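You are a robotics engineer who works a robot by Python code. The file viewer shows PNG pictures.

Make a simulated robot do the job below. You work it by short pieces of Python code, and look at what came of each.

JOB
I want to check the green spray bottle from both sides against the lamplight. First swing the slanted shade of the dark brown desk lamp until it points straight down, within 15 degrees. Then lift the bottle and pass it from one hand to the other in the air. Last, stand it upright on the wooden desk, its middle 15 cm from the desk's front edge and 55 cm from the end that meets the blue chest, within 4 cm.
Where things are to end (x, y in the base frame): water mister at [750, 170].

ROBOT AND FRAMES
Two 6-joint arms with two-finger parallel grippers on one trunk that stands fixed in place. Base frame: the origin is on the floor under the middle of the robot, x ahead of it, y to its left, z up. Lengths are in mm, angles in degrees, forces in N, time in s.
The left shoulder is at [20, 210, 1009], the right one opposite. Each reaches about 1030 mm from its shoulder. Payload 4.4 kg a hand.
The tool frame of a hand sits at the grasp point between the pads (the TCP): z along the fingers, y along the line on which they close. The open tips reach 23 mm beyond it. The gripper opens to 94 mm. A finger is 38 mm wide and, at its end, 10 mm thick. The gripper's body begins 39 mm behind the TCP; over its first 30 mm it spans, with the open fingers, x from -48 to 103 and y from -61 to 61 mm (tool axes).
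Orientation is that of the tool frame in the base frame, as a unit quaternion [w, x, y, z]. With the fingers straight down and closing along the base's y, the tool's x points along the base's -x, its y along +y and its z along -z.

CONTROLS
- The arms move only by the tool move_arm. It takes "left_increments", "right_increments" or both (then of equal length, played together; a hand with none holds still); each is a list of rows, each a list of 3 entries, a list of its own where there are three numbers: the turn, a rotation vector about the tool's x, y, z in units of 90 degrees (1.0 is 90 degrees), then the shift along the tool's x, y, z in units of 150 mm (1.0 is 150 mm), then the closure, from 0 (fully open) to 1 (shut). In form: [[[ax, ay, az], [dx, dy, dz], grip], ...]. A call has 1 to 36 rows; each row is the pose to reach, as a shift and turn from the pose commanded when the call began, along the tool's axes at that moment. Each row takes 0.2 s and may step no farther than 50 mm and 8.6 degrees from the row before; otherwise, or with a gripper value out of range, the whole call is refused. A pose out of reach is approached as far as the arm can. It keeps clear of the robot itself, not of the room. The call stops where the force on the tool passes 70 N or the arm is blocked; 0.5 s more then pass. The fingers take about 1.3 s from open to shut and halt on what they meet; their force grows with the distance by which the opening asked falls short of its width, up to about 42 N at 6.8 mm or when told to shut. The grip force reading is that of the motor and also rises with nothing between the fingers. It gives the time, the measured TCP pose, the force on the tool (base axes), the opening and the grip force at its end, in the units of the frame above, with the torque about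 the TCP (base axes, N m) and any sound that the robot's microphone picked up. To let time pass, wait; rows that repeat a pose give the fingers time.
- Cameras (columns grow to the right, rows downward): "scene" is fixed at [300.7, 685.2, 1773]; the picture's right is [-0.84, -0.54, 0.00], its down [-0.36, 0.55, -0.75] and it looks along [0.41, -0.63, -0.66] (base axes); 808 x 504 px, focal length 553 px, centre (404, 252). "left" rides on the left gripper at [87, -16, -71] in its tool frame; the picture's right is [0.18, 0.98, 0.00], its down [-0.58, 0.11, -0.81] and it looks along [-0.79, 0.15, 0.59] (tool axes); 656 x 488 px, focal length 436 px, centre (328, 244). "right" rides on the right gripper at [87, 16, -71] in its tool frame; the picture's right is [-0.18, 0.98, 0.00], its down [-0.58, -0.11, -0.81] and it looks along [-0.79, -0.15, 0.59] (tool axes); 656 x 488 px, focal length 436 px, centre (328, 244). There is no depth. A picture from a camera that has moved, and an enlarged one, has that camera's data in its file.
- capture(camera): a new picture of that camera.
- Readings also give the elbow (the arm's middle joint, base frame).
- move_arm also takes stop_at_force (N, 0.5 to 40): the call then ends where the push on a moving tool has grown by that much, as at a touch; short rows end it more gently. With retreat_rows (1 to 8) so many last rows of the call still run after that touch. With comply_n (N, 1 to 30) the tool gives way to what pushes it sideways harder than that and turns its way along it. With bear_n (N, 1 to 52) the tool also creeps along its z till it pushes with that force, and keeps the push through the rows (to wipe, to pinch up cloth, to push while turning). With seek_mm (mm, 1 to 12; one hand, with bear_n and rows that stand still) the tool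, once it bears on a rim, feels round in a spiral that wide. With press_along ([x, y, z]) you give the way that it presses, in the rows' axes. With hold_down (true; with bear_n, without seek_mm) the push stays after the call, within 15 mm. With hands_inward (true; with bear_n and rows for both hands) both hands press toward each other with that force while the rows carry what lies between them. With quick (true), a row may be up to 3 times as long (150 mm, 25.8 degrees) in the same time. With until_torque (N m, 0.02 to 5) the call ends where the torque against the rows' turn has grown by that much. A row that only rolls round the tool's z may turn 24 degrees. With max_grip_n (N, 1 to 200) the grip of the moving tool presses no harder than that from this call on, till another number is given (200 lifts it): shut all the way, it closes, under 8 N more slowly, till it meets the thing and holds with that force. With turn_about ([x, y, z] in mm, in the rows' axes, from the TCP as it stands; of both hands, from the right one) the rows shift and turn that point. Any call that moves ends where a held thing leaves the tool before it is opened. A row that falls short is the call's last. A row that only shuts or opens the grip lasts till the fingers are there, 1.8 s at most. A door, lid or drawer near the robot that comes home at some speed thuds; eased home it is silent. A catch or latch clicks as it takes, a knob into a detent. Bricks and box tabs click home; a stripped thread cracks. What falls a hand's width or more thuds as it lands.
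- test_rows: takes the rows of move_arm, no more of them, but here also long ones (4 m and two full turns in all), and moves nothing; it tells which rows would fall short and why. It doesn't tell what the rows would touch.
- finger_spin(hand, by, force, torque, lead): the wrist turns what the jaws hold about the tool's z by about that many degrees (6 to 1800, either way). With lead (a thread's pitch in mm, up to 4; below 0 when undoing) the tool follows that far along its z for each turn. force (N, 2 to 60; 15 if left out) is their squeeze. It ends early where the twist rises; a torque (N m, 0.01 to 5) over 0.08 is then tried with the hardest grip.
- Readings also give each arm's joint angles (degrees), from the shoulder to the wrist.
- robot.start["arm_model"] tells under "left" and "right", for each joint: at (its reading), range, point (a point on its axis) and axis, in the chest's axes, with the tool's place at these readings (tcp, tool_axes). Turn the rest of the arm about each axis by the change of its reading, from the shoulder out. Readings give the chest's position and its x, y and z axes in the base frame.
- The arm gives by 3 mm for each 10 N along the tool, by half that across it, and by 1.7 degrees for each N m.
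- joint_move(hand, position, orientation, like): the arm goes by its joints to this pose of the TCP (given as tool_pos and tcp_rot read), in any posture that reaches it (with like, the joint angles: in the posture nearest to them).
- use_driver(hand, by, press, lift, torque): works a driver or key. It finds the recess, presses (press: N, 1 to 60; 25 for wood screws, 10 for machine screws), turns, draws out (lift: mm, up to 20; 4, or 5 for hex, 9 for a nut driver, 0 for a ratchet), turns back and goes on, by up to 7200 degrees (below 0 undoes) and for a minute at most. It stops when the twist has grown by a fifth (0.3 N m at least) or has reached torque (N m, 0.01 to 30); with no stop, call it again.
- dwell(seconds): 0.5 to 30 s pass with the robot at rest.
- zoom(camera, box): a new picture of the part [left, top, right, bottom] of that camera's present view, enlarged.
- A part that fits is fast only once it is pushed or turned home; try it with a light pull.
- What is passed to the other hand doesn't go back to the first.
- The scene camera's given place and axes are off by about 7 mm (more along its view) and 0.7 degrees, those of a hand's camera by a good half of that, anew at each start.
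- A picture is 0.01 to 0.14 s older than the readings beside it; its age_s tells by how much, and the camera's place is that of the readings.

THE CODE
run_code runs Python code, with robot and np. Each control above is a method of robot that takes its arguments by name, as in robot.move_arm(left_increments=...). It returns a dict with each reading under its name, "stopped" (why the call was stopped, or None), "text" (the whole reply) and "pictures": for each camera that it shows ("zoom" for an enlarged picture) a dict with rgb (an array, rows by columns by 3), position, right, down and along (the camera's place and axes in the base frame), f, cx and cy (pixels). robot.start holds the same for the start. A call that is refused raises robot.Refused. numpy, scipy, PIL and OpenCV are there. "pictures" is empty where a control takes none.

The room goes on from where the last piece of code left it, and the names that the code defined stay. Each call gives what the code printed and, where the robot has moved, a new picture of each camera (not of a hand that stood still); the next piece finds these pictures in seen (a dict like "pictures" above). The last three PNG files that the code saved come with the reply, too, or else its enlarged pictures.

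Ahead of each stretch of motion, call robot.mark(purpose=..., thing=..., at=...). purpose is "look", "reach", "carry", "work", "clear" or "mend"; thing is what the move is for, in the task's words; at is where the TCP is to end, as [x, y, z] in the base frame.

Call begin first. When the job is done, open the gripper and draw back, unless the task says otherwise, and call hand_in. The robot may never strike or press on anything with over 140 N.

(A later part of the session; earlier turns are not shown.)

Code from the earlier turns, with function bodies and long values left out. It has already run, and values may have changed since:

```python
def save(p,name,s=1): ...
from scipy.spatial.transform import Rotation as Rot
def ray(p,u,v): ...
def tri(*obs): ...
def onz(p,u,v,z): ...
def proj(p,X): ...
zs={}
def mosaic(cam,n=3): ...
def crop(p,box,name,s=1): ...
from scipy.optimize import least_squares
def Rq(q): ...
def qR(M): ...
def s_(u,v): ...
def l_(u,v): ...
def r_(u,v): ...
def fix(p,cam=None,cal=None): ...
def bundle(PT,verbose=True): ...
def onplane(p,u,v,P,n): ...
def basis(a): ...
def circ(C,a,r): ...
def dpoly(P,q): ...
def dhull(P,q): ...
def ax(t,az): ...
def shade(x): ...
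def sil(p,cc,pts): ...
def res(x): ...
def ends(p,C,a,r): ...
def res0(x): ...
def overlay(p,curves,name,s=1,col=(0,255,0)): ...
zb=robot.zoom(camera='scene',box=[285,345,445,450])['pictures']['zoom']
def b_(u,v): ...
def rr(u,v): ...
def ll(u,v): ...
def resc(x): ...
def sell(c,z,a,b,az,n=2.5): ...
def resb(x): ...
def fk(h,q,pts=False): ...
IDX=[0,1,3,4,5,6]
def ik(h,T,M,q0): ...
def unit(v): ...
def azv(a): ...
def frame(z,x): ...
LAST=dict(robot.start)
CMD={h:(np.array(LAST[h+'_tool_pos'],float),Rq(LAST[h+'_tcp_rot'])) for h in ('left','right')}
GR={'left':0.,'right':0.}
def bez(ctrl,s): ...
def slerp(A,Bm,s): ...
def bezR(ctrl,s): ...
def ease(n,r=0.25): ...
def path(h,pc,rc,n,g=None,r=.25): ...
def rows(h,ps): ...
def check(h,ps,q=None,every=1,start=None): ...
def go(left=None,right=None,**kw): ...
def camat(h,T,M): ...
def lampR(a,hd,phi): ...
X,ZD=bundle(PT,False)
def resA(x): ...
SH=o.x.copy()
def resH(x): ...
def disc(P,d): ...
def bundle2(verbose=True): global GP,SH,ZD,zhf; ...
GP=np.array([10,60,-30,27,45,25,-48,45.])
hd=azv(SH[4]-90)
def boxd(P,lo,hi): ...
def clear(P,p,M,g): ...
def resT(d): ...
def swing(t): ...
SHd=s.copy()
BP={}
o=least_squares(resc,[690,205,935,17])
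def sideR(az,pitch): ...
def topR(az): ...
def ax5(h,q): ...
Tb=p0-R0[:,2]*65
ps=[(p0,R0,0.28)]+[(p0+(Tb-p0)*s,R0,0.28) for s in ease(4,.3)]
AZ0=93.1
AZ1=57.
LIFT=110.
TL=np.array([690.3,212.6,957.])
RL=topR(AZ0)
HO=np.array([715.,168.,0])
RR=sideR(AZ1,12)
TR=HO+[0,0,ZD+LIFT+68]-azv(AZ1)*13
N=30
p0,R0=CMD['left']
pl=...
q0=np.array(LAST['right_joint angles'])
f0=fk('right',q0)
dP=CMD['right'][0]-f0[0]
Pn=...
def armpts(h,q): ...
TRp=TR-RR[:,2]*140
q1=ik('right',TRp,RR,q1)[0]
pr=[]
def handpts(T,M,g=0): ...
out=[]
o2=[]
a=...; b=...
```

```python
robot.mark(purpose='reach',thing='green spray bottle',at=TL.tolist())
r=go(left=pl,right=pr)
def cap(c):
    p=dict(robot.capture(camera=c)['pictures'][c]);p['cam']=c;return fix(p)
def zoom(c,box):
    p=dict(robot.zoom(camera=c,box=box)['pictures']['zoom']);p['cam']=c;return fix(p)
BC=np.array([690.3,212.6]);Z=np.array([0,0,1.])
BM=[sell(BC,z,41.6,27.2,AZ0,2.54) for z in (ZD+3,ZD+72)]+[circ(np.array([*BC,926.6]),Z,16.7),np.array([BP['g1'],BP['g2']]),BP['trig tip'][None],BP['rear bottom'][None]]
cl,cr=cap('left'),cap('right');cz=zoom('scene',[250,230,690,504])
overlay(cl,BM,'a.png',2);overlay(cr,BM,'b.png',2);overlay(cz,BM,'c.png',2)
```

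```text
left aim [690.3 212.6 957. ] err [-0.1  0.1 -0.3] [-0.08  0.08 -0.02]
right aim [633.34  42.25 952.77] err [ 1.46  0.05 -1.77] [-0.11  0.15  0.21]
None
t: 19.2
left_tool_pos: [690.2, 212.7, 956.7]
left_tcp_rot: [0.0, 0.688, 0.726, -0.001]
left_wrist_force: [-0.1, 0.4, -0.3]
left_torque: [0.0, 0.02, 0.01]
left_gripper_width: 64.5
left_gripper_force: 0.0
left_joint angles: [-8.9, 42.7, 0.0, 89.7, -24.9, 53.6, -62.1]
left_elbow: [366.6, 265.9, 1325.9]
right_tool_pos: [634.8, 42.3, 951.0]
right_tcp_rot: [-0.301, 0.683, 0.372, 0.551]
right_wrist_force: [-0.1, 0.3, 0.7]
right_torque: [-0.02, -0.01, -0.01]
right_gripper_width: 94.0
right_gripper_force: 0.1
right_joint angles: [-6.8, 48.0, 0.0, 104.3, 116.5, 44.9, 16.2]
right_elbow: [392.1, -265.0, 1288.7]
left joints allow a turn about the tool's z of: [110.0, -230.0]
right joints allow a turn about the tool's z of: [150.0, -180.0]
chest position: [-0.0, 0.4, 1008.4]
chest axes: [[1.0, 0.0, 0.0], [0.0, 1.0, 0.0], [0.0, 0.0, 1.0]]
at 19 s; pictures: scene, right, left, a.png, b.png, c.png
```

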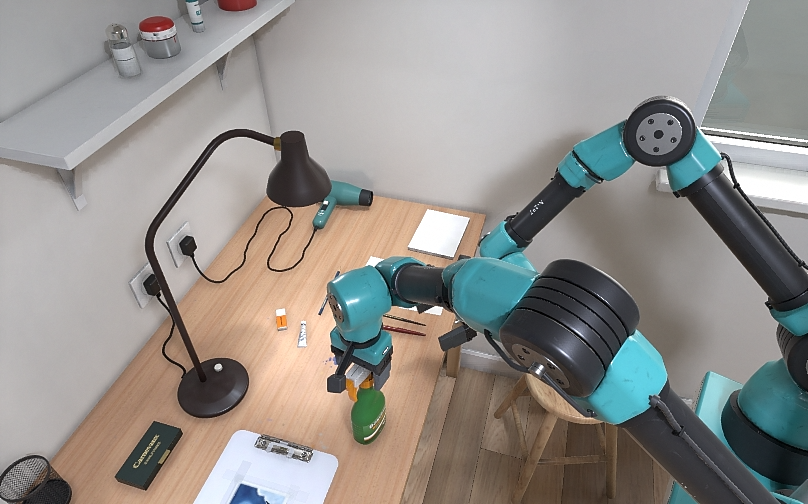

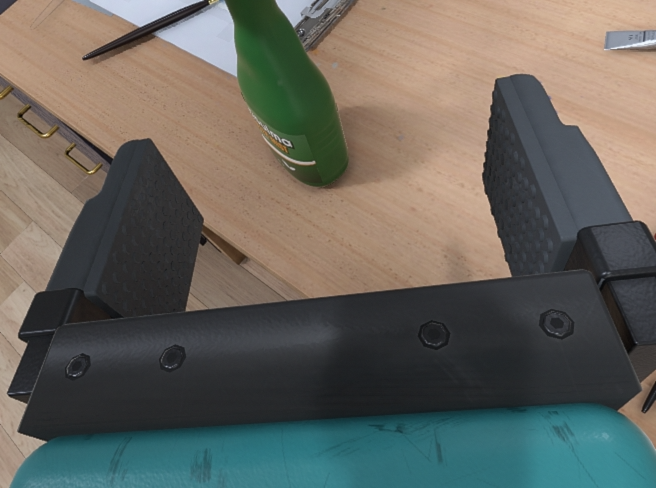

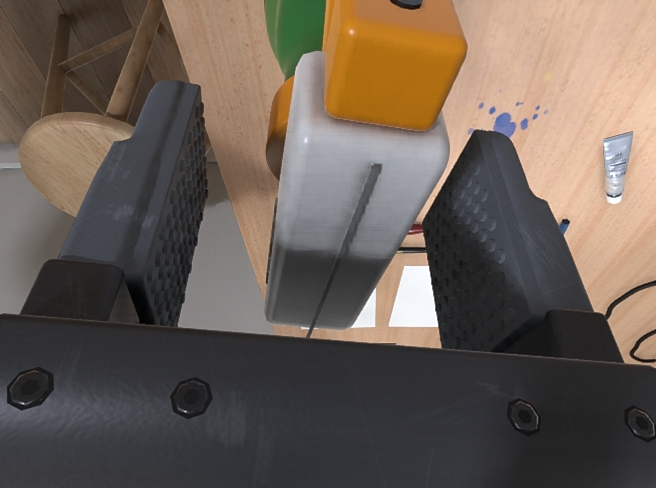

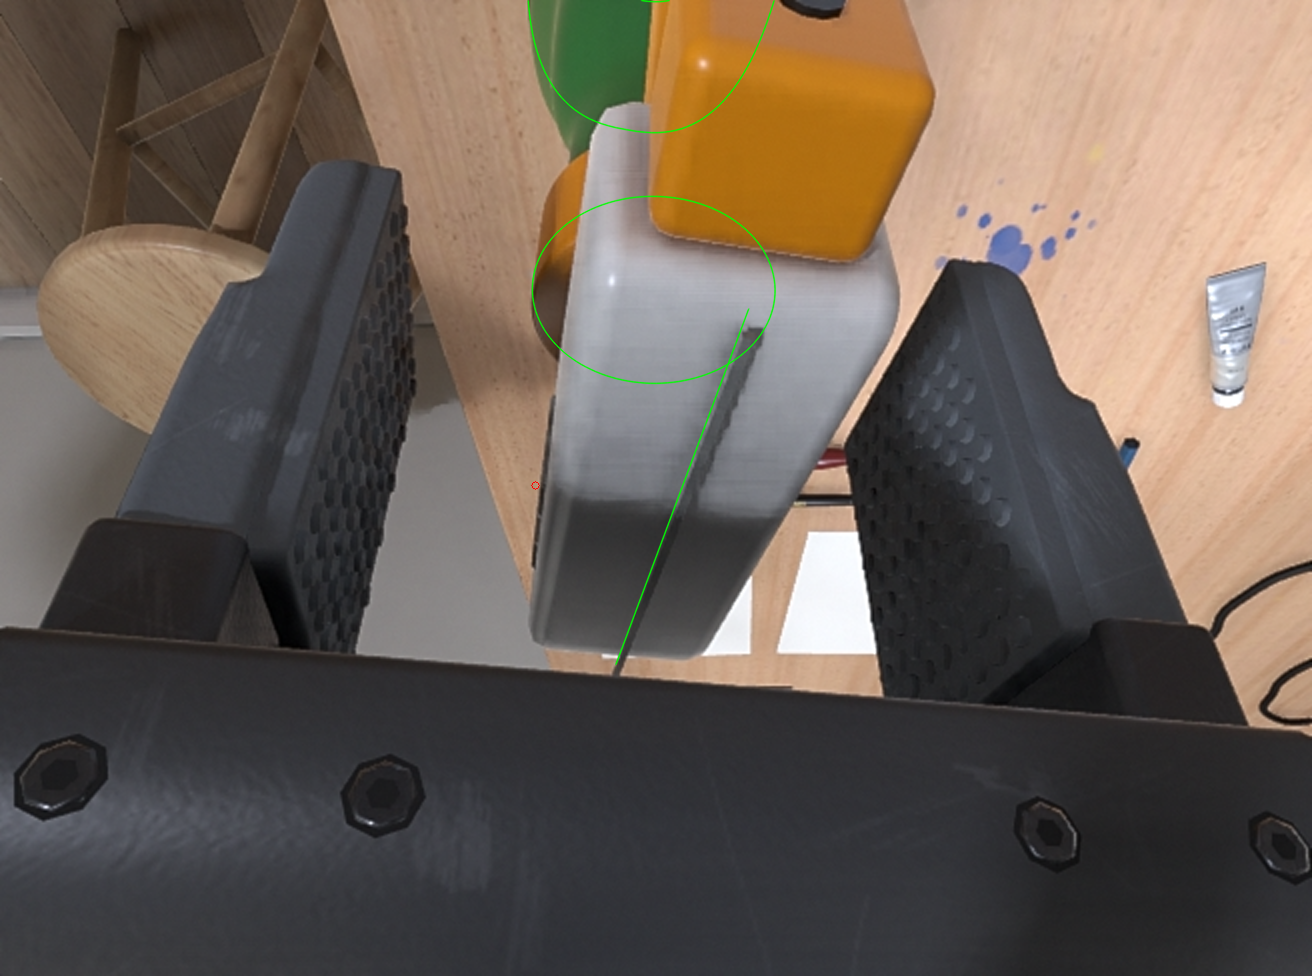

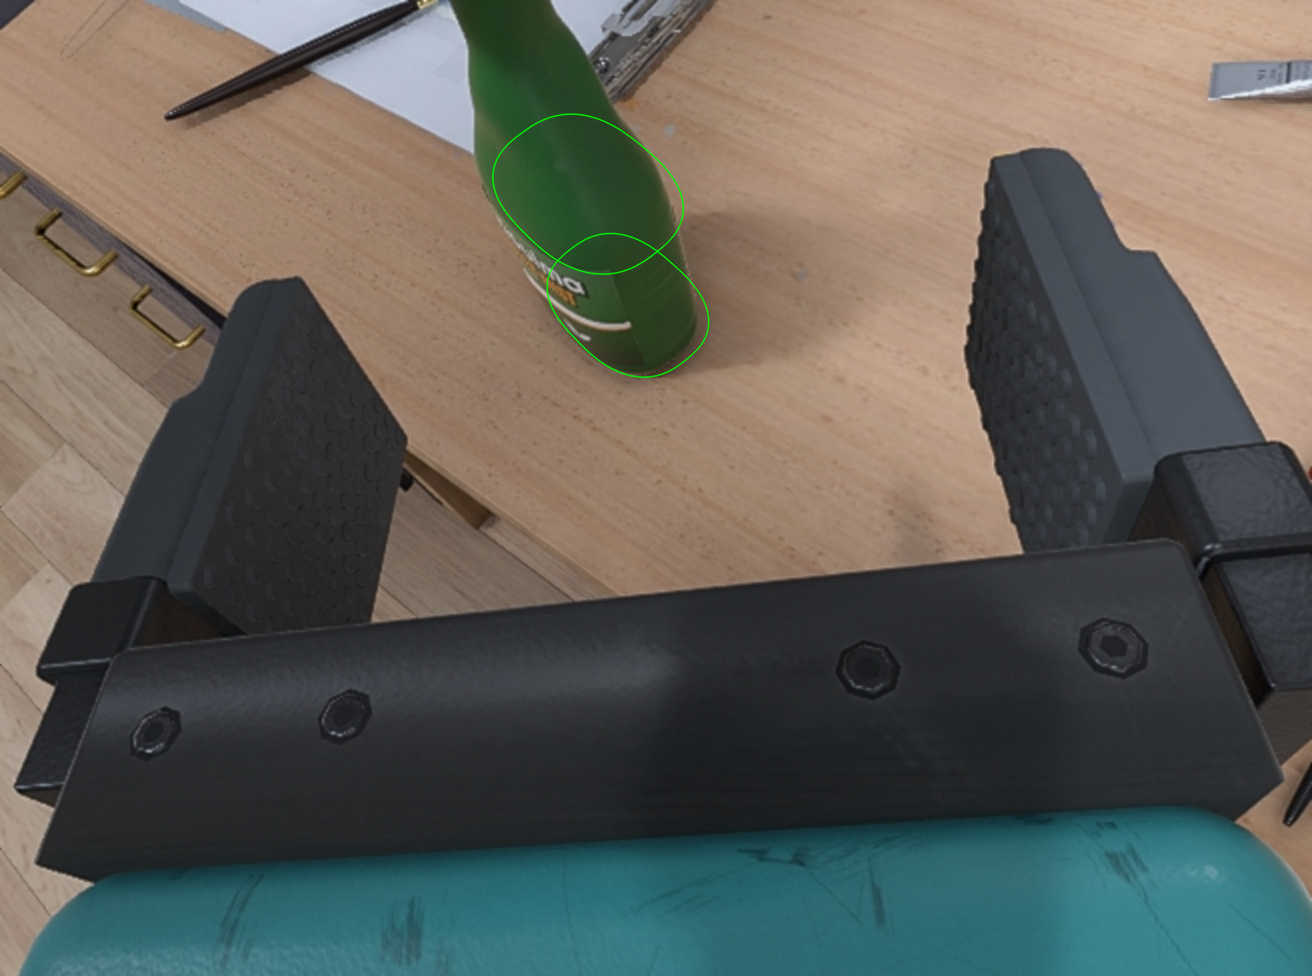

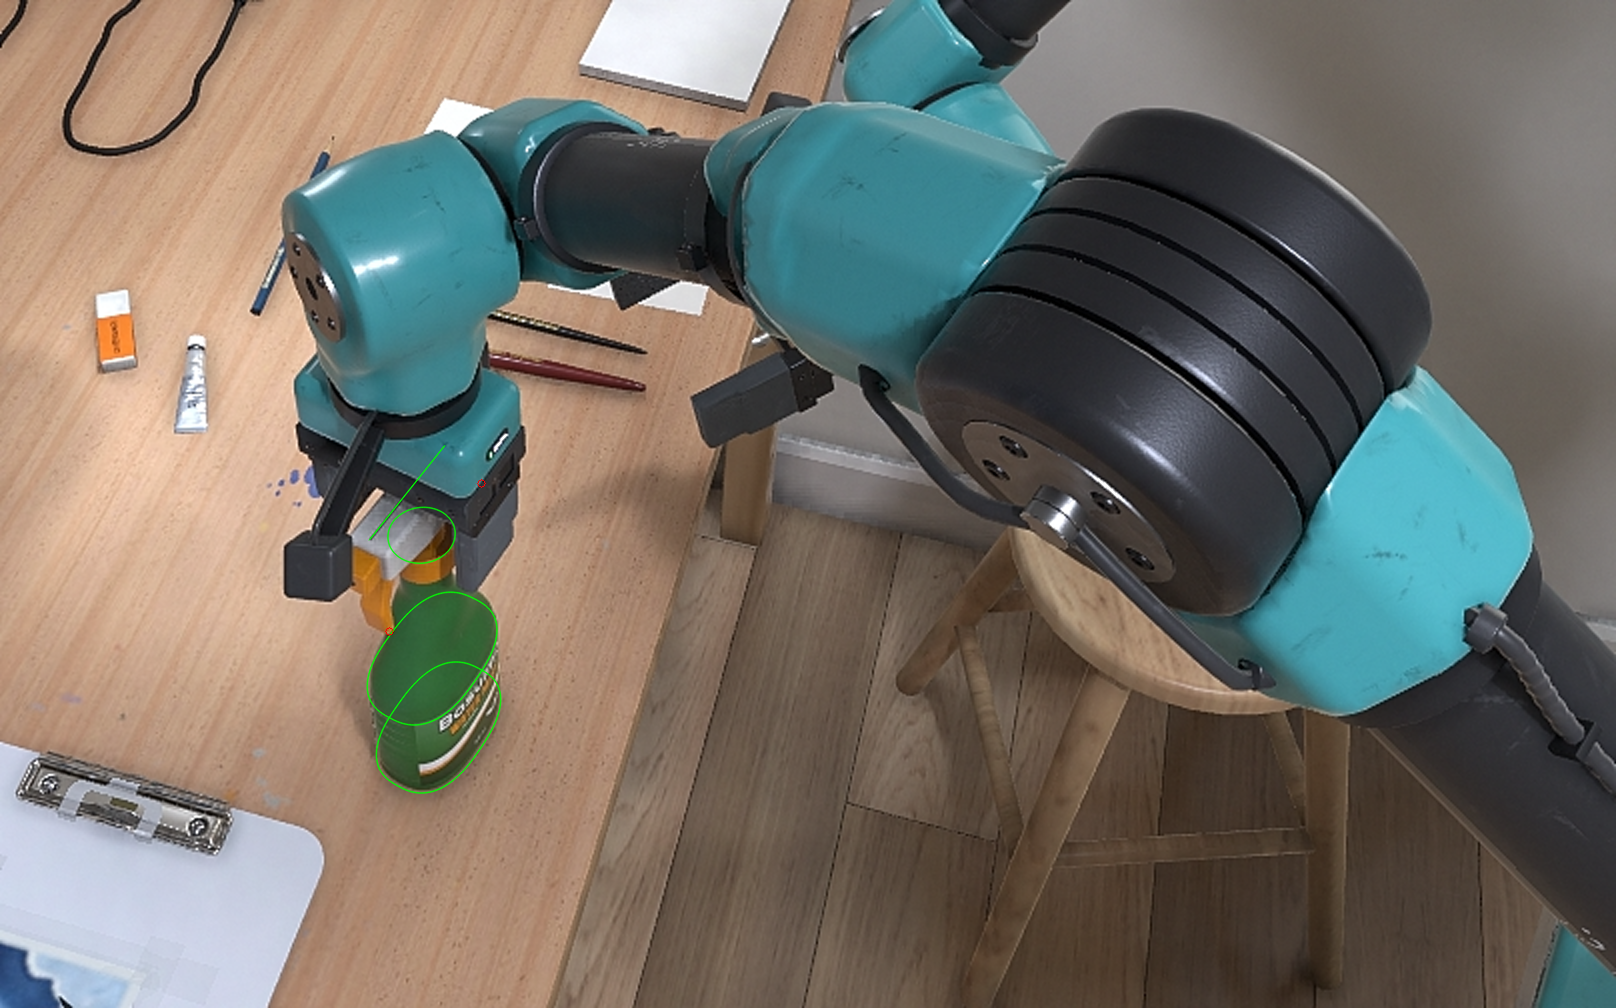

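```python
p0,R0=CMD['left'];pg=p0+R0[:,1]*0.6
robot.mark(purpose='reach',thing='green spray bottle',at=pg.tolist())
r=go(left=[(p0,R0,1.0)],max_grip_n=35)
w=r['left_gripper_width']
if 19<w<28:
    TLh=np.array([HO[0],HO[1],TL[2]+LIFT]);RLh=topR(AZ1)
    ps=path('left',[p0+[0,0,60],p0+[0,0,LIFT],TLh],[R0,RLh],12,g=1.0,r=.3)
    check('left',ps,every=4);print([int(clear(Pn,*p).min()) for p in ps])
    robot.mark(purpose='carry',thing='green spray bottle',at=TLh.tolist())
    r=go(left=ps)
    def moved(BM,T0,M0,T1,M1): return [T1+(c-T0)@M0@M1.T for c in BM]
    BMh=moved(BM,TL,RL,TLh,RLh)
    cl,cr=cap('left'),cap('right');cz=zoom('scene',[230,200,590,425])
    overlay(cl,BMh,'a.png',1);overlay(cr,BMh,'b.png',2);overlay(cz,BMh,'c.png',2)
```

```text
left aim [690.3 212.6 957. ] err [-0.3  0.2 -0.3] [-0.08  0.08  0.06]
None
t: 21.0
left_tool_pos: [690.0, 212.8, 956.7]
left_tcp_rot: [0.0, 0.687, 0.726, -0.001]
left_wrist_force: [-0.2, 0.8, 0.3]
left_mean force: [-0.11, -0.11, 0.29]
left_torque: [0.01, -0.01, 0.02]
left_gripper_width: 24.0
left_gripper_force: 33.7
left_joint angles: [-8.9, 42.7, 0.0, 89.7, -24.8, 53.6, -62.1]
left_elbow: [366.6, 265.9, 1325.9]
right_tool_pos: [634.7, 42.3, 951.2]
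right_tcp_rot: [-0.3, 0.684, 0.372, 0.552]
right_wrist_force: [-0.7, 0.2, 0.4]
right_mean force: [0.05, 0.02, 0.02]
right_torque: [0.02, -0.03, 0.01]
right_gripper_width: 94.0
right_gripper_force: 0.1
right_joint angles: [-6.8, 47.9, 0.0, 104.3, 116.5, 44.9, 16.1]
right_elbow: [390.0, -263.4, 1293.6]
left joints allow a turn about the tool's z of: [110.0, -230.0]
chest position: [-0.0, 0.4, 1008.4]
chest axes: [[1.0, 0.0, 0.0], [0.0, 1.0, 0.0], [0.0, 0.0, 1.0]]
0 [690. 213. 960.] [ -9.  42.  90. -25.  54. -62.] 0.0 57.5 elb [ 362.  267. 1325.] wr [ 690.  213. 1137.]
4 [ 692.  210. 1019.] [-11.  40.  86. -23.  61. -69.] 0.0 54.2 elb [ 344.  265. 1344.] wr [ 692.  210. 1196.]
8 [ 706.  185. 1064.] [-14.  40.  79. -21.  68. -90.] 0.0 47.4 elb [ 344.  247. 1346.] wr [ 706.  185. 1241.]
11 [ 715.  168. 1067.] [-15.  42.  76. -21.  69. -99.] 0.0 45.9 elb [ 351.  235. 1340.] wr [ 715.  168. 1244.]
max step 18.7 6.6
[181, 175, 165, 152, 141, 131, 122, 114, 106, 97, 90, 87]
left aim [ 715.  168. 1067.] err [0.9 0.2 0.2] [-0.01  0.26 -0.03]
None
t: 23.7
left_tool_pos: [715.9, 168.2, 1067.2]
left_tcp_rot: [-0.001, 0.879, 0.477, -0.002]
left_wrist_force: [-0.1, 0.0, -5.2]
left_torque: [0.01, -0.02, -0.02]
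left_gripper_width: 24.0
left_gripper_force: 33.3
left_joint angles: [-15.2, 42.2, 0.0, 75.4, -20.6, 69.3, -99.4]
left_elbow: [349.3, 235.5, 1338.9]
right_tool_pos: [634.7, 42.3, 951.2]
right_tcp_rot: [-0.3, 0.684, 0.372, 0.552]
right_wrist_force: [-1.2, 0.4, 0.0]
right_torque: [0.03, -0.01, 0.0]
right_gripper_width: 94.0
right_gripper_force: 0.0
right_joint angles: [-6.8, 47.9, 0.0, 104.3, 116.5, 44.9, 16.1]
right_elbow: [390.0, -263.4, 1293.6]
left joints allow a turn about the tool's z of: [70.0, -270.0]
chest position: [0.1, 0.4, 1008.4]
chest axes: [[1.0, 0.0, -0.0001], [0.0, 1.0, 0.0], [0.0001, 0.0, 1.0]]
at 24 s; pictures: scene, left, a.png, b.png, c.png
```

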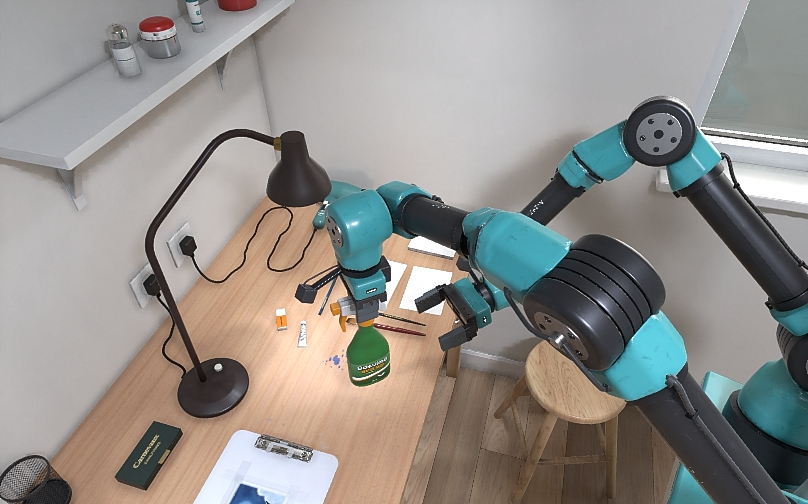

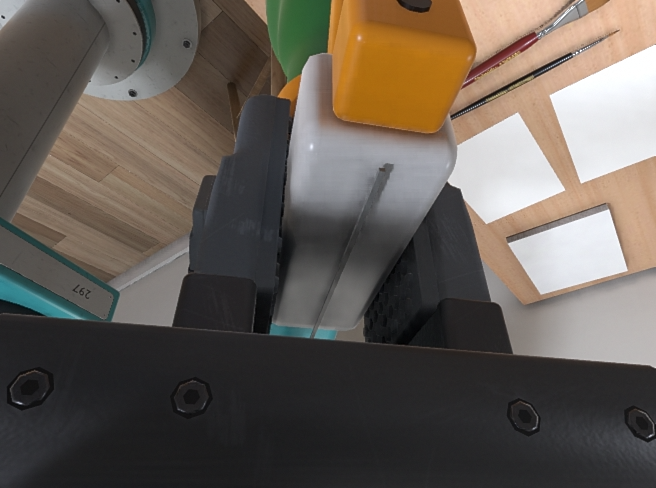

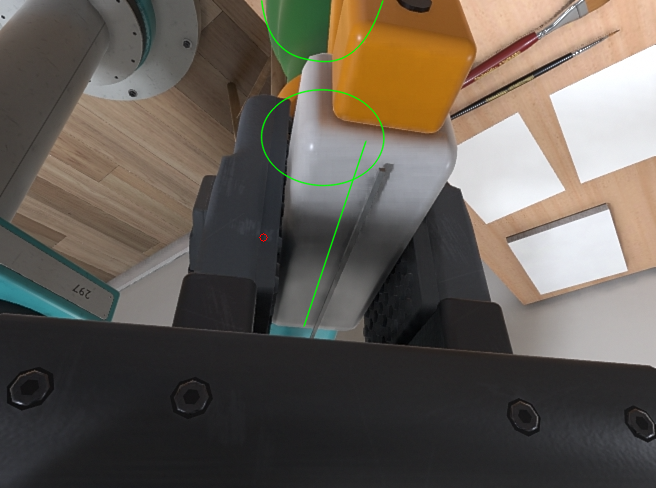

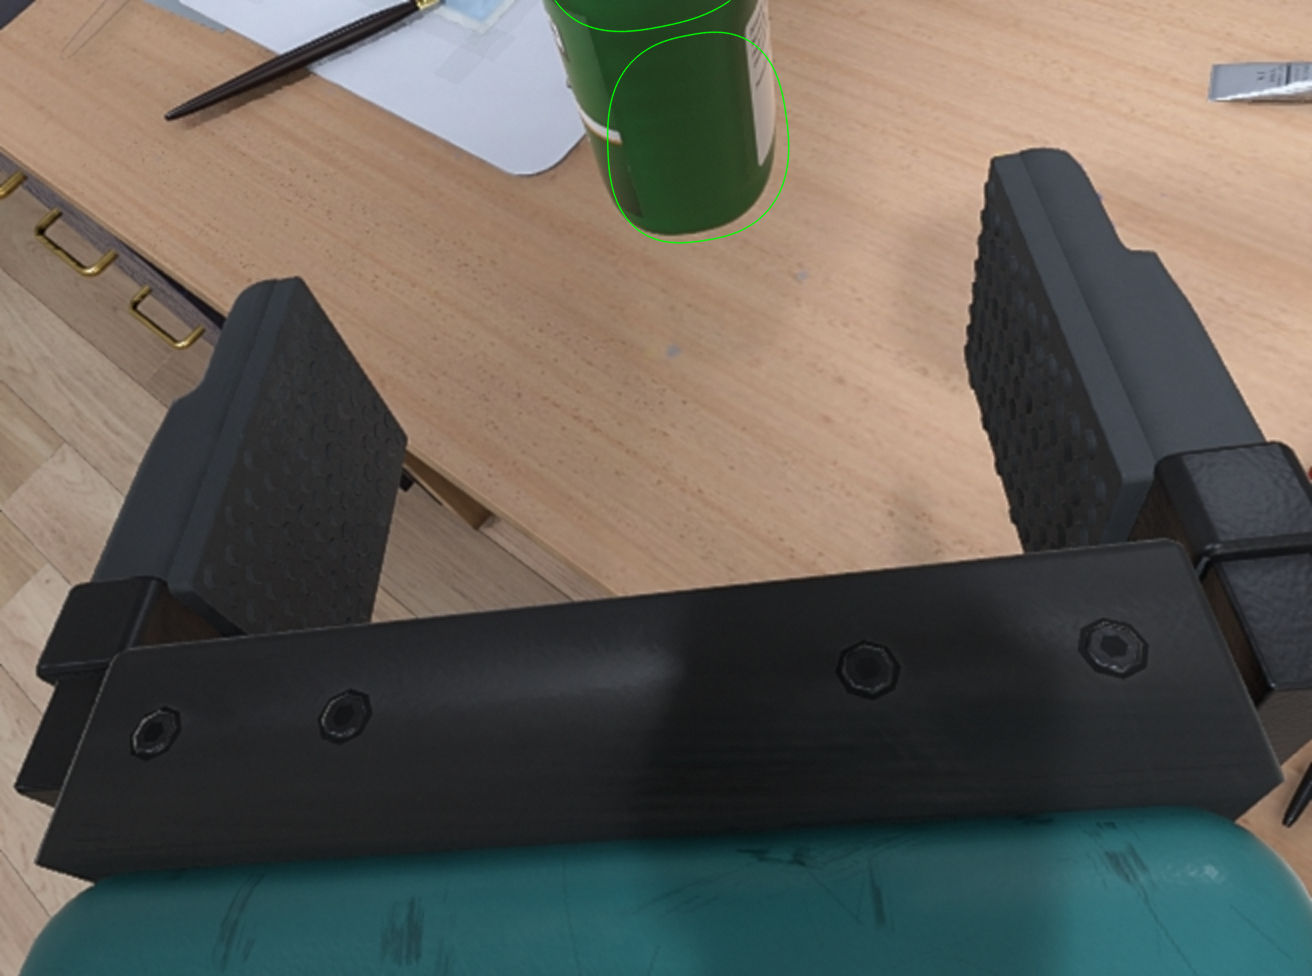

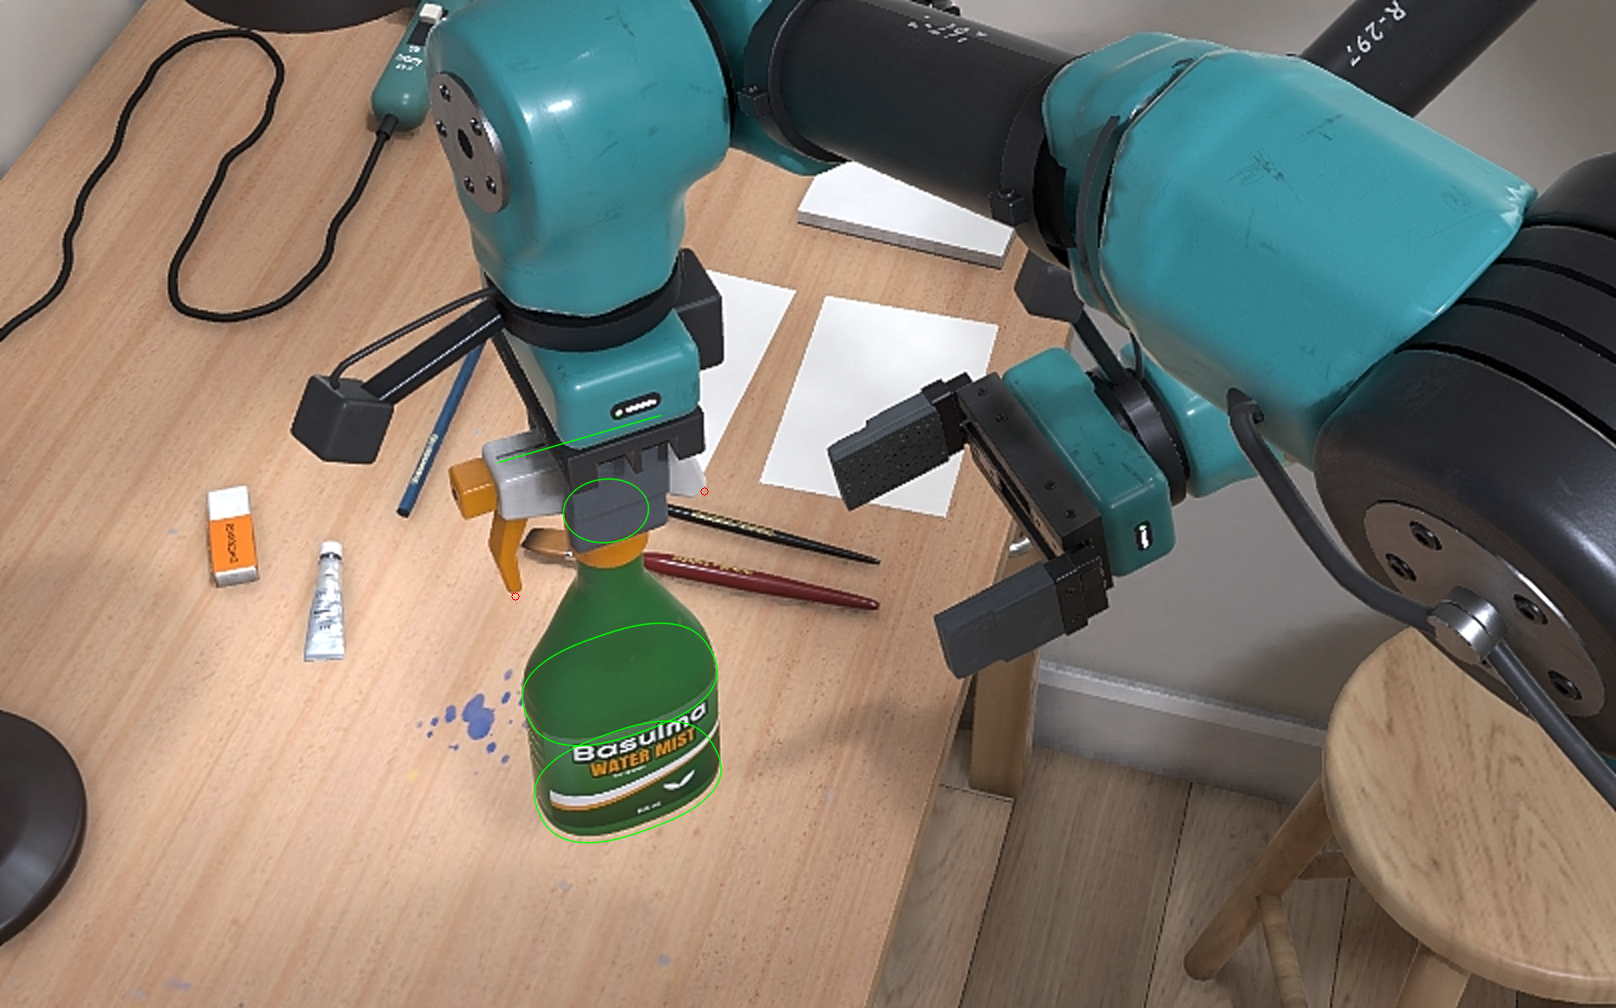

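```python
TR=HO+[0,0,ZD+LIFT+66]-azv(AZ1)*12.5-RR[:,1]*2
ps=path('right',[TR],[RR],8,g=0.1,r=.3)
check('right',ps,every=7)
print(int(np.linalg.norm(handpts(*CMD['left'],.7)[:,None]-handpts(*ps[-1])[None],axis=2).min()))
robot.mark(purpose='reach',thing='green spray bottle',at=TR.tolist())
r=go(right=ps)
cr=cap('right');cz=zoom('scene',[270,250,510,400])
overlay(cr,BMh,'b.png',2);overlay(cz,BMh,'c.png',2)
```

```text
0 [636.  47. 952.] [ -7.  48. 104. 117.  45.  16.] 0.0 43.1 elb [ 393. -262. 1288.] wr [542. -99. 988.]
7 [707. 159. 922.] [-15.  61.  85. 119.  38.  22.] 0.0 45.0 elb [ 434. -173. 1227.] wr [612.  13. 958.]
max step 24.9 0
24
right aim [706.51 158.61 921.66] err [-1.01  0.09 -0.36] [ 0.15 -0.2  -0.11]
None
t: 25.8
left_tool_pos: [715.9, 168.4, 1067.2]
left_tcp_rot: [0.0, 0.879, 0.477, -0.001]
left_wrist_force: [0.6, -1.6, -5.0]
left_torque: [-0.04, 0.01, 0.03]
left_gripper_width: 24.0
left_gripper_force: 33.7
left_joint angles: [-15.1, 42.1, 0.0, 75.4, -20.7, 69.3, -99.3]
left_elbow: [353.0, 232.7, 1341.9]
right_tool_pos: [705.5, 158.7, 921.3]
right_tcp_rot: [-0.3, 0.682, 0.37, 0.555]
right_wrist_force: [0.8, 0.4, -1.1]
right_torque: [0.04, 0.0, 0.01]
right_gripper_width: 85.0
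right_gripper_force: 0.0
right_joint angles: [-14.8, 60.8, 0.0, 85.0, 119.8, 38.5, 21.2]
right_elbow: [433.0, -173.6, 1226.2]
right joints allow a turn about the tool's z of: [150.0, -190.0]
chest position: [0.1, 0.4, 1008.4]
chest axes: [[1.0, 0.0, -0.0001], [0.0, 1.0, 0.0], [0.0001, 0.0, 1.0]]
at 26 s; pictures: scene, right, b.png, c.png
```

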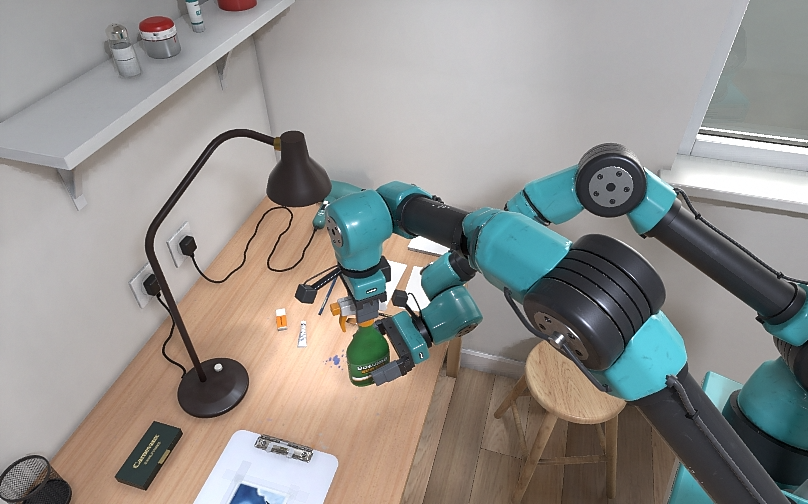

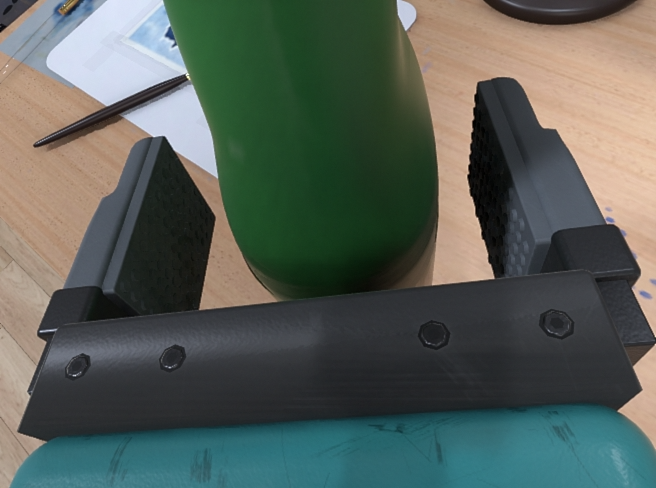

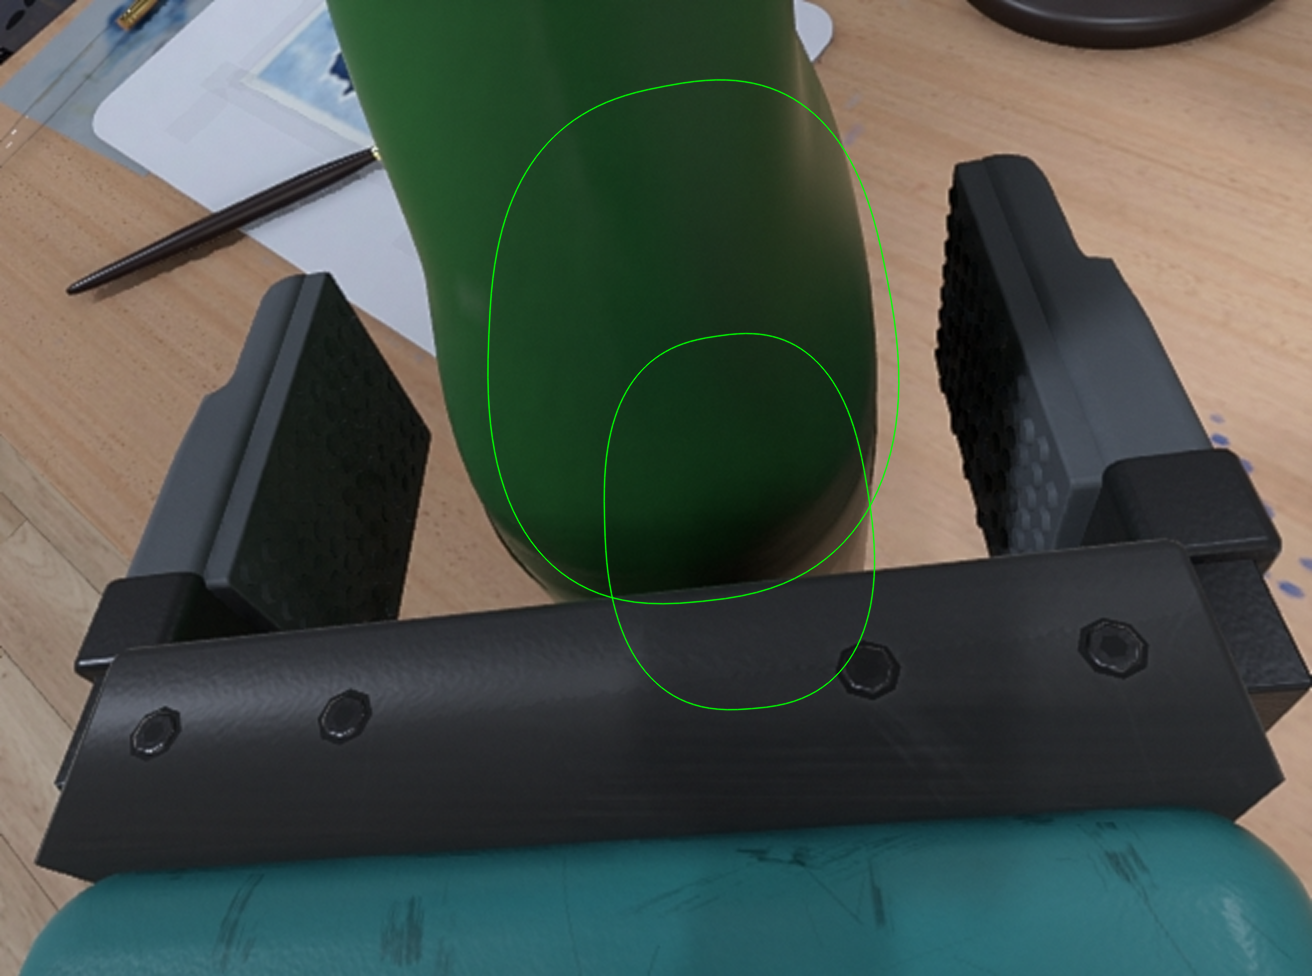

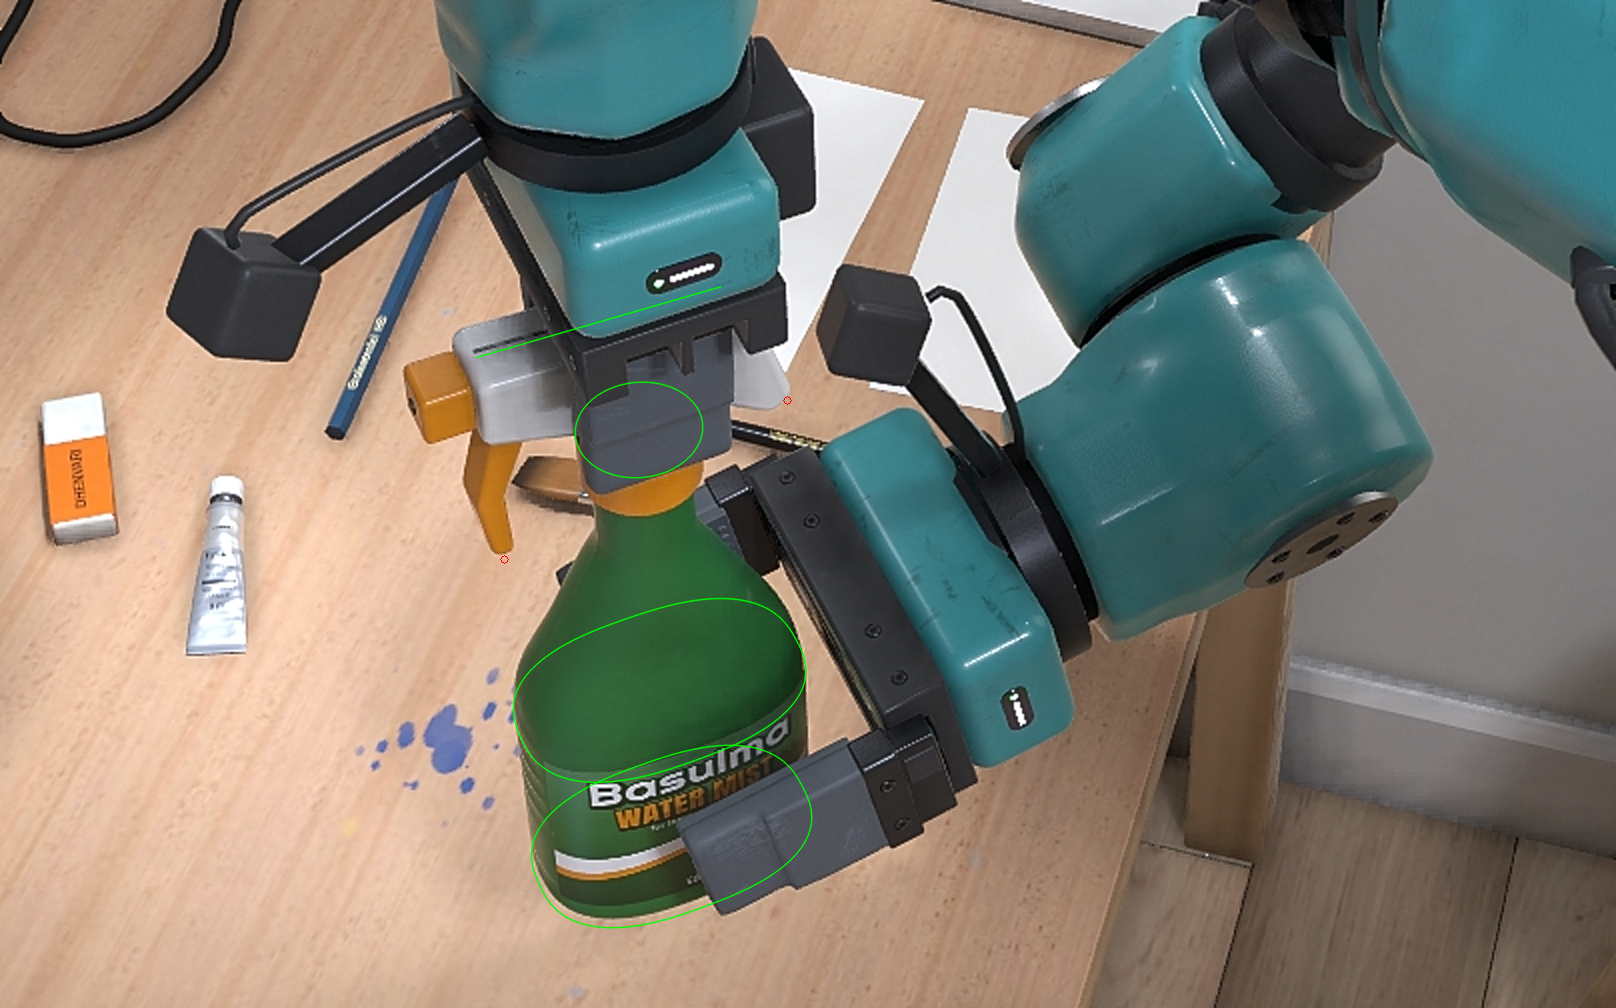

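```python
Tm,Mm=np.array(LAST['right_tool_pos']),Rq(LAST['right_tcp_rot'])
print(proj(cr,Tm+np.array([[19,-42.5,23],[-19,-42.5,23],[19,42.5,23],[-19,42.5,23]])@Mm.T)*2-[(330,274),(431,435),(955,165),(935,355)])
def resO(x):
    c=HO[:2]+Mm[:2,1]*x[0]
    P=proj(cr,np.vstack([sell(c,z,41.6,27.2+x[1],AZ1,2.54) for z in (ZD+LIFT+8,ZD+LIFT+73)]))
    return [dhull(P,np.array(q)/2) for q in [(500,538),(525,572),(552,600),(876,460),(870,520),(865,568)]]
o=least_squares(resO,[0,0]);print(o.x,o.fun,'axis in tool',(np.array([*(HO[:2]+Mm[:2,1]*o.x[0]),Tm[2]])-Tm)@Mm)
g=GP;fs=np.array([[g[0],-g[1]+4.5,g[2]],[-g[0],-g[1]+4.5,g[2]]]+[[g[3],y,g[6]] for y in(-g[4],-g[5],g[5],g[4])])
print(proj(cz,Tm+fs@Mm.T)*2-[(887,786),(902,823),(899,677),(873,630),(811,521),(786,477)])
print('px per mm along tool axes',[(proj(cz,Tm+Mm[:,i])-proj(cz,Tm))*2 for i in range(3)])
```

```text
[[ 20.37 -30.85]
 [ 19.8  -18.27]
 [ 17.48 -27.48]
 [ 14.04  -5.95]]
[-2.89  1.07] [-1.29  0.73  0.91 -0.07  0.07  0.08] axis in tool [ 2.65 -0.01 12.71]
[[ -8.07 -11.35]
 [ -8.52  -9.69]
 [ -3.97 -10.07]
 [ -3.51  -9.26]
 [ -0.96  -7.79]
 [  0.43  -6.51]]
px per mm along tool axes [array([-0.82, -1.91]), array([-1.3 , -2.59]), array([-3.18,  1.59])]
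at 26 s; pictures: none, as the robot has not moved
```

```python
p0,R0=CMD['right'];pg=p0+R0[:,1]*2.5+azv(AZ1)*2
robot.mark(purpose='reach',thing='green spray bottle',at=pg.tolist())
r=go(right=[(pg,R0,0.22),(pg,R0,1.0)],max_grip_n=30)
cz=zoom('scene',[270,250,510,400]);overlay(cz,BMh,'c.png',2)
```

```text
right aim [709.7  158.92 921.66] err [-2.5   1.18 -2.46] [ 0.01 -0.09 -0.04]
None
t: 27.3
left_tool_pos: [715.7, 168.5, 1067.2]
left_tcp_rot: [-0.001, 0.879, 0.477, -0.002]
left_wrist_force: [-0.5, 1.1, -5.1]
left_torque: [0.08, 0.14, 0.02]
left_gripper_width: 24.0
left_gripper_force: 32.6
left_joint angles: [-15.2, 42.2, 0.0, 75.3, -20.7, 69.6, -99.3]
left_elbow: [353.3, 232.6, 1339.4]
right_tool_pos: [707.2, 160.1, 919.2]
right_tcp_rot: [-0.3, 0.683, 0.371, 0.554]
right_wrist_force: [0.1, -0.1, -0.2]
right_torque: [-0.02, -0.06, -0.01]
right_gripper_width: 50.6
right_gripper_force: 24.8
right_joint angles: [-14.8, 61.1, 0.0, 84.0, 119.1, 38.1, 22.2]
right_elbow: [435.9, -171.2, 1226.8]
right joints allow a turn about the tool's z of: [150.0, -190.0]
chest position: [0.1, 0.4, 1008.4]
chest axes: [[1.0, 0.0, -0.0001], [0.0, 1.0, 0.0], [0.0001, 0.0, 1.0]]
at 27 s; pictures: scene, right, c.png
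```

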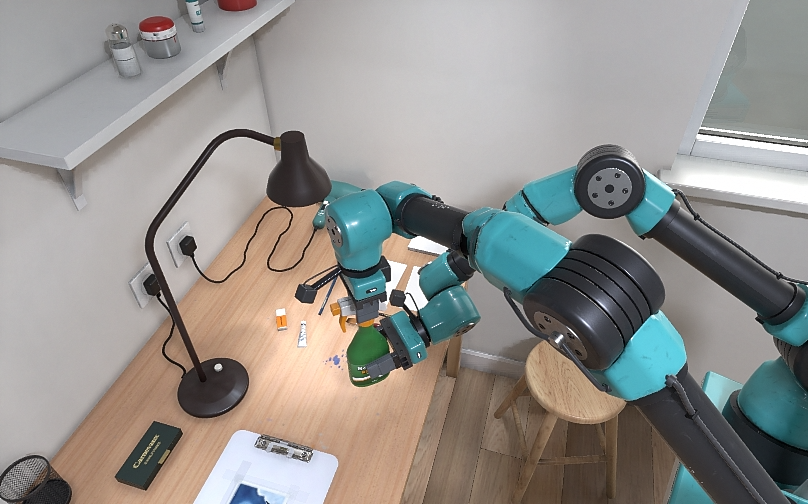

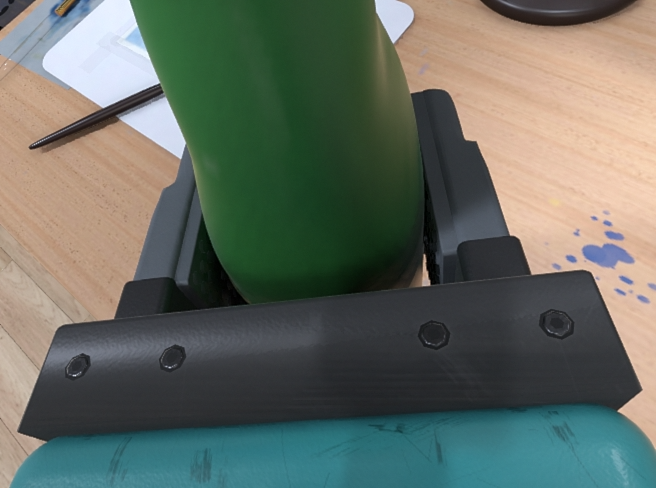

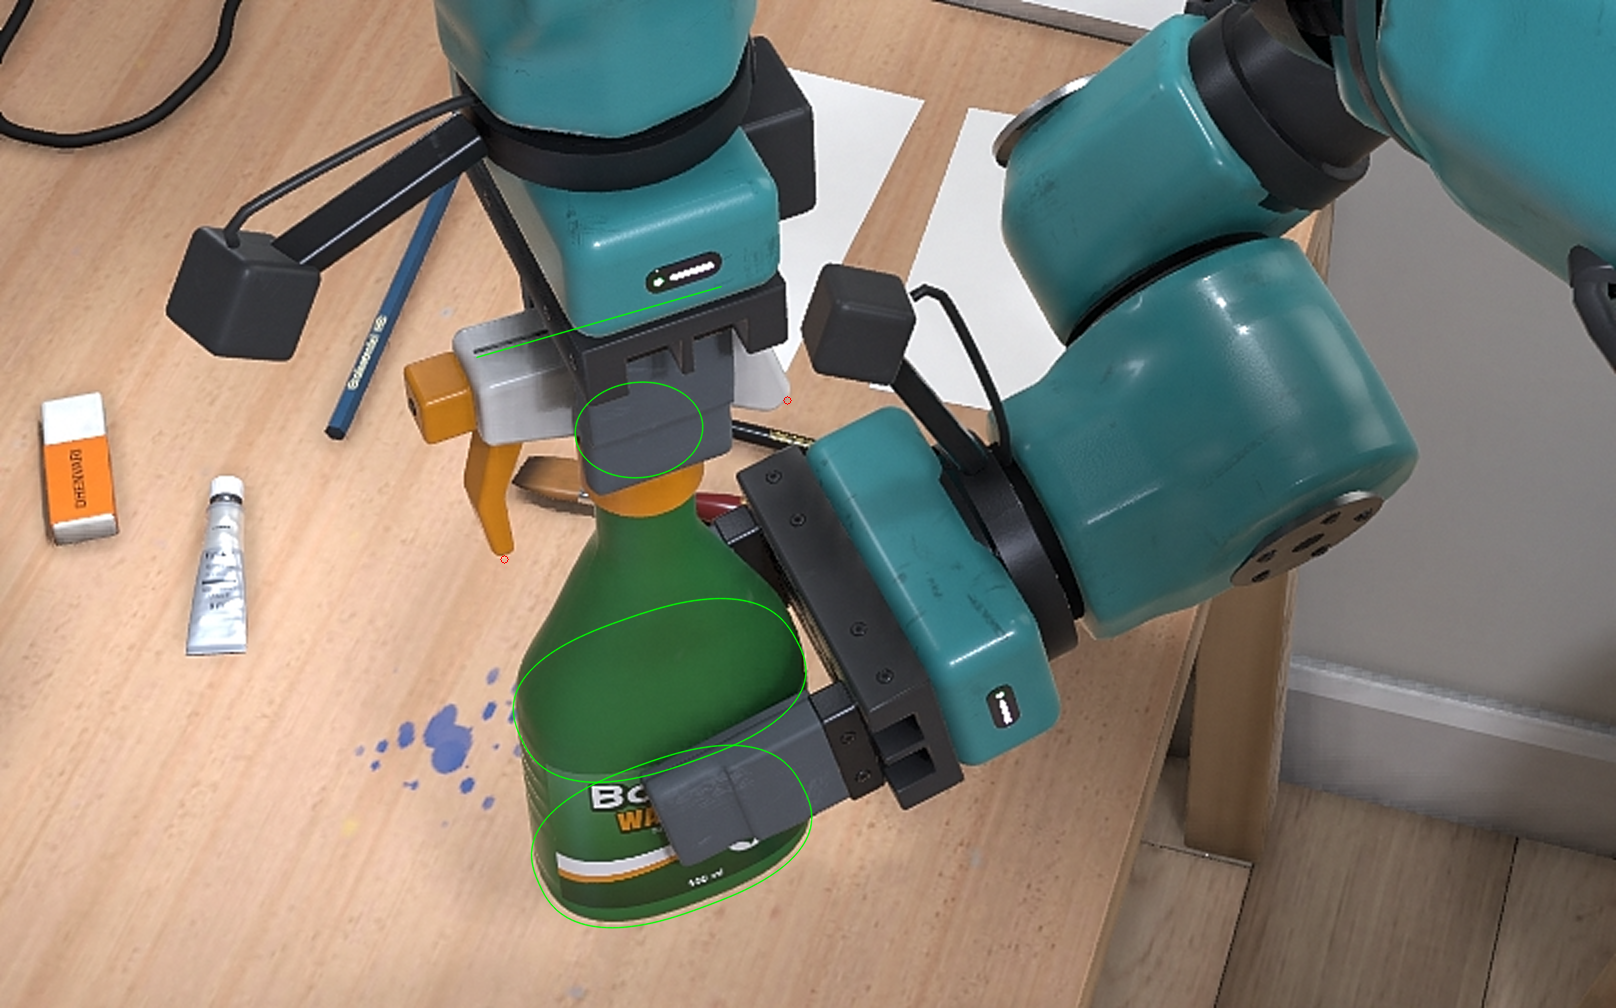

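```python
p0,R0=CMD['left'];TLe=np.array([600.,260.,1230.]);RLe=topR(85)
ps=[(p0,R0,0.3)]
GR['left']=0.3
ps+=path('left',[p0+[0,0,50],p0+[-5,5,120],TLe],[R0,R0,RLe],10,g=0.0,r=.3)
check('left',ps,every=3);print([int(clear(Pn,*p).min()) for p in ps])
robot.mark(purpose='clear',thing='green spray bottle',at=TLe.tolist())
r=go(left=ps)
cr=cap('right');cz=zoom('scene',[270,250,510,400])
overlay(cr,BMh,'b.png',1);overlay(cz,BMh,'c.png',2)
```

```text
0 [ 715.  168. 1067.] [-15.  42.  76. -21.  69. -99.] 0.0 45.9 elb [ 351.  235. 1340.] wr [ 715.  168. 1244.]
3 [ 713.  169. 1101.] [ -16.   41.   73.  -20.   73. -100.] 0.0 41.7 elb [ 344.  234. 1348.] wr [ 713.  169. 1278.]
6 [ 682.  195. 1176.] [-17.  34.  72. -19.  80. -94.] 0.0 34.9 elb [ 306.  252. 1379.] wr [ 682.  195. 1353.]
9 [ 608.  254. 1227.] [-16.  22.  82. -20.  82. -78.] 0.0 33.4 elb [ 229.  298. 1420.] wr [ 608.  254. 1404.]
10 [ 600.  260. 1230.] [-15.  21.  83. -20.  82. -76.] 0.0 33.4 elb [ 221.  302. 1423.] wr [ 600.  260. 1407.]
max step 40.7 7.2
[87, 86, 84, 85, 92, 103, 123, 151, 183, 209, 219]
left aim [ 600.  260. 1230.] err [-0.8 -0.4 -0.1] [ 0.    0.   -0.11]
None
t: 30.6
left_tool_pos: [599.2, 259.6, 1229.9]
left_tcp_rot: [0.0, 0.738, 0.675, 0.0]
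left_wrist_force: [0.7, 0.0, 0.0]
left_torque: [0.02, -0.01, -0.02]
left_gripper_width: 94.2
left_gripper_force: 0.0
left_joint angles: [-15.3, 21.2, 0.0, 83.1, -19.5, 81.7, -75.8]
left_elbow: [219.6, 300.2, 1422.0]
right_tool_pos: [708.6, 159.3, 918.9]
right_tcp_rot: [-0.299, 0.683, 0.371, 0.553]
right_wrist_force: [-0.1, 0.3, 1.2]
right_torque: [-0.06, 0.05, -0.02]
right_gripper_width: 50.5
right_gripper_force: 25.2
right_joint angles: [-14.8, 61.2, 0.0, 84.0, 119.1, 38.1, 22.2]
right_elbow: [436.8, -172.9, 1227.0]
left joints allow a turn about the tool's z of: [90.0, -240.0]
chest position: [-0.0, 0.4, 1008.4]
chest axes: [[1.0, 0.0, -0.0001], [0.0, 1.0, 0.0], [0.0001, 0.0, 1.0]]
at 31 s; pictures: scene, left, b.png, c.png
```

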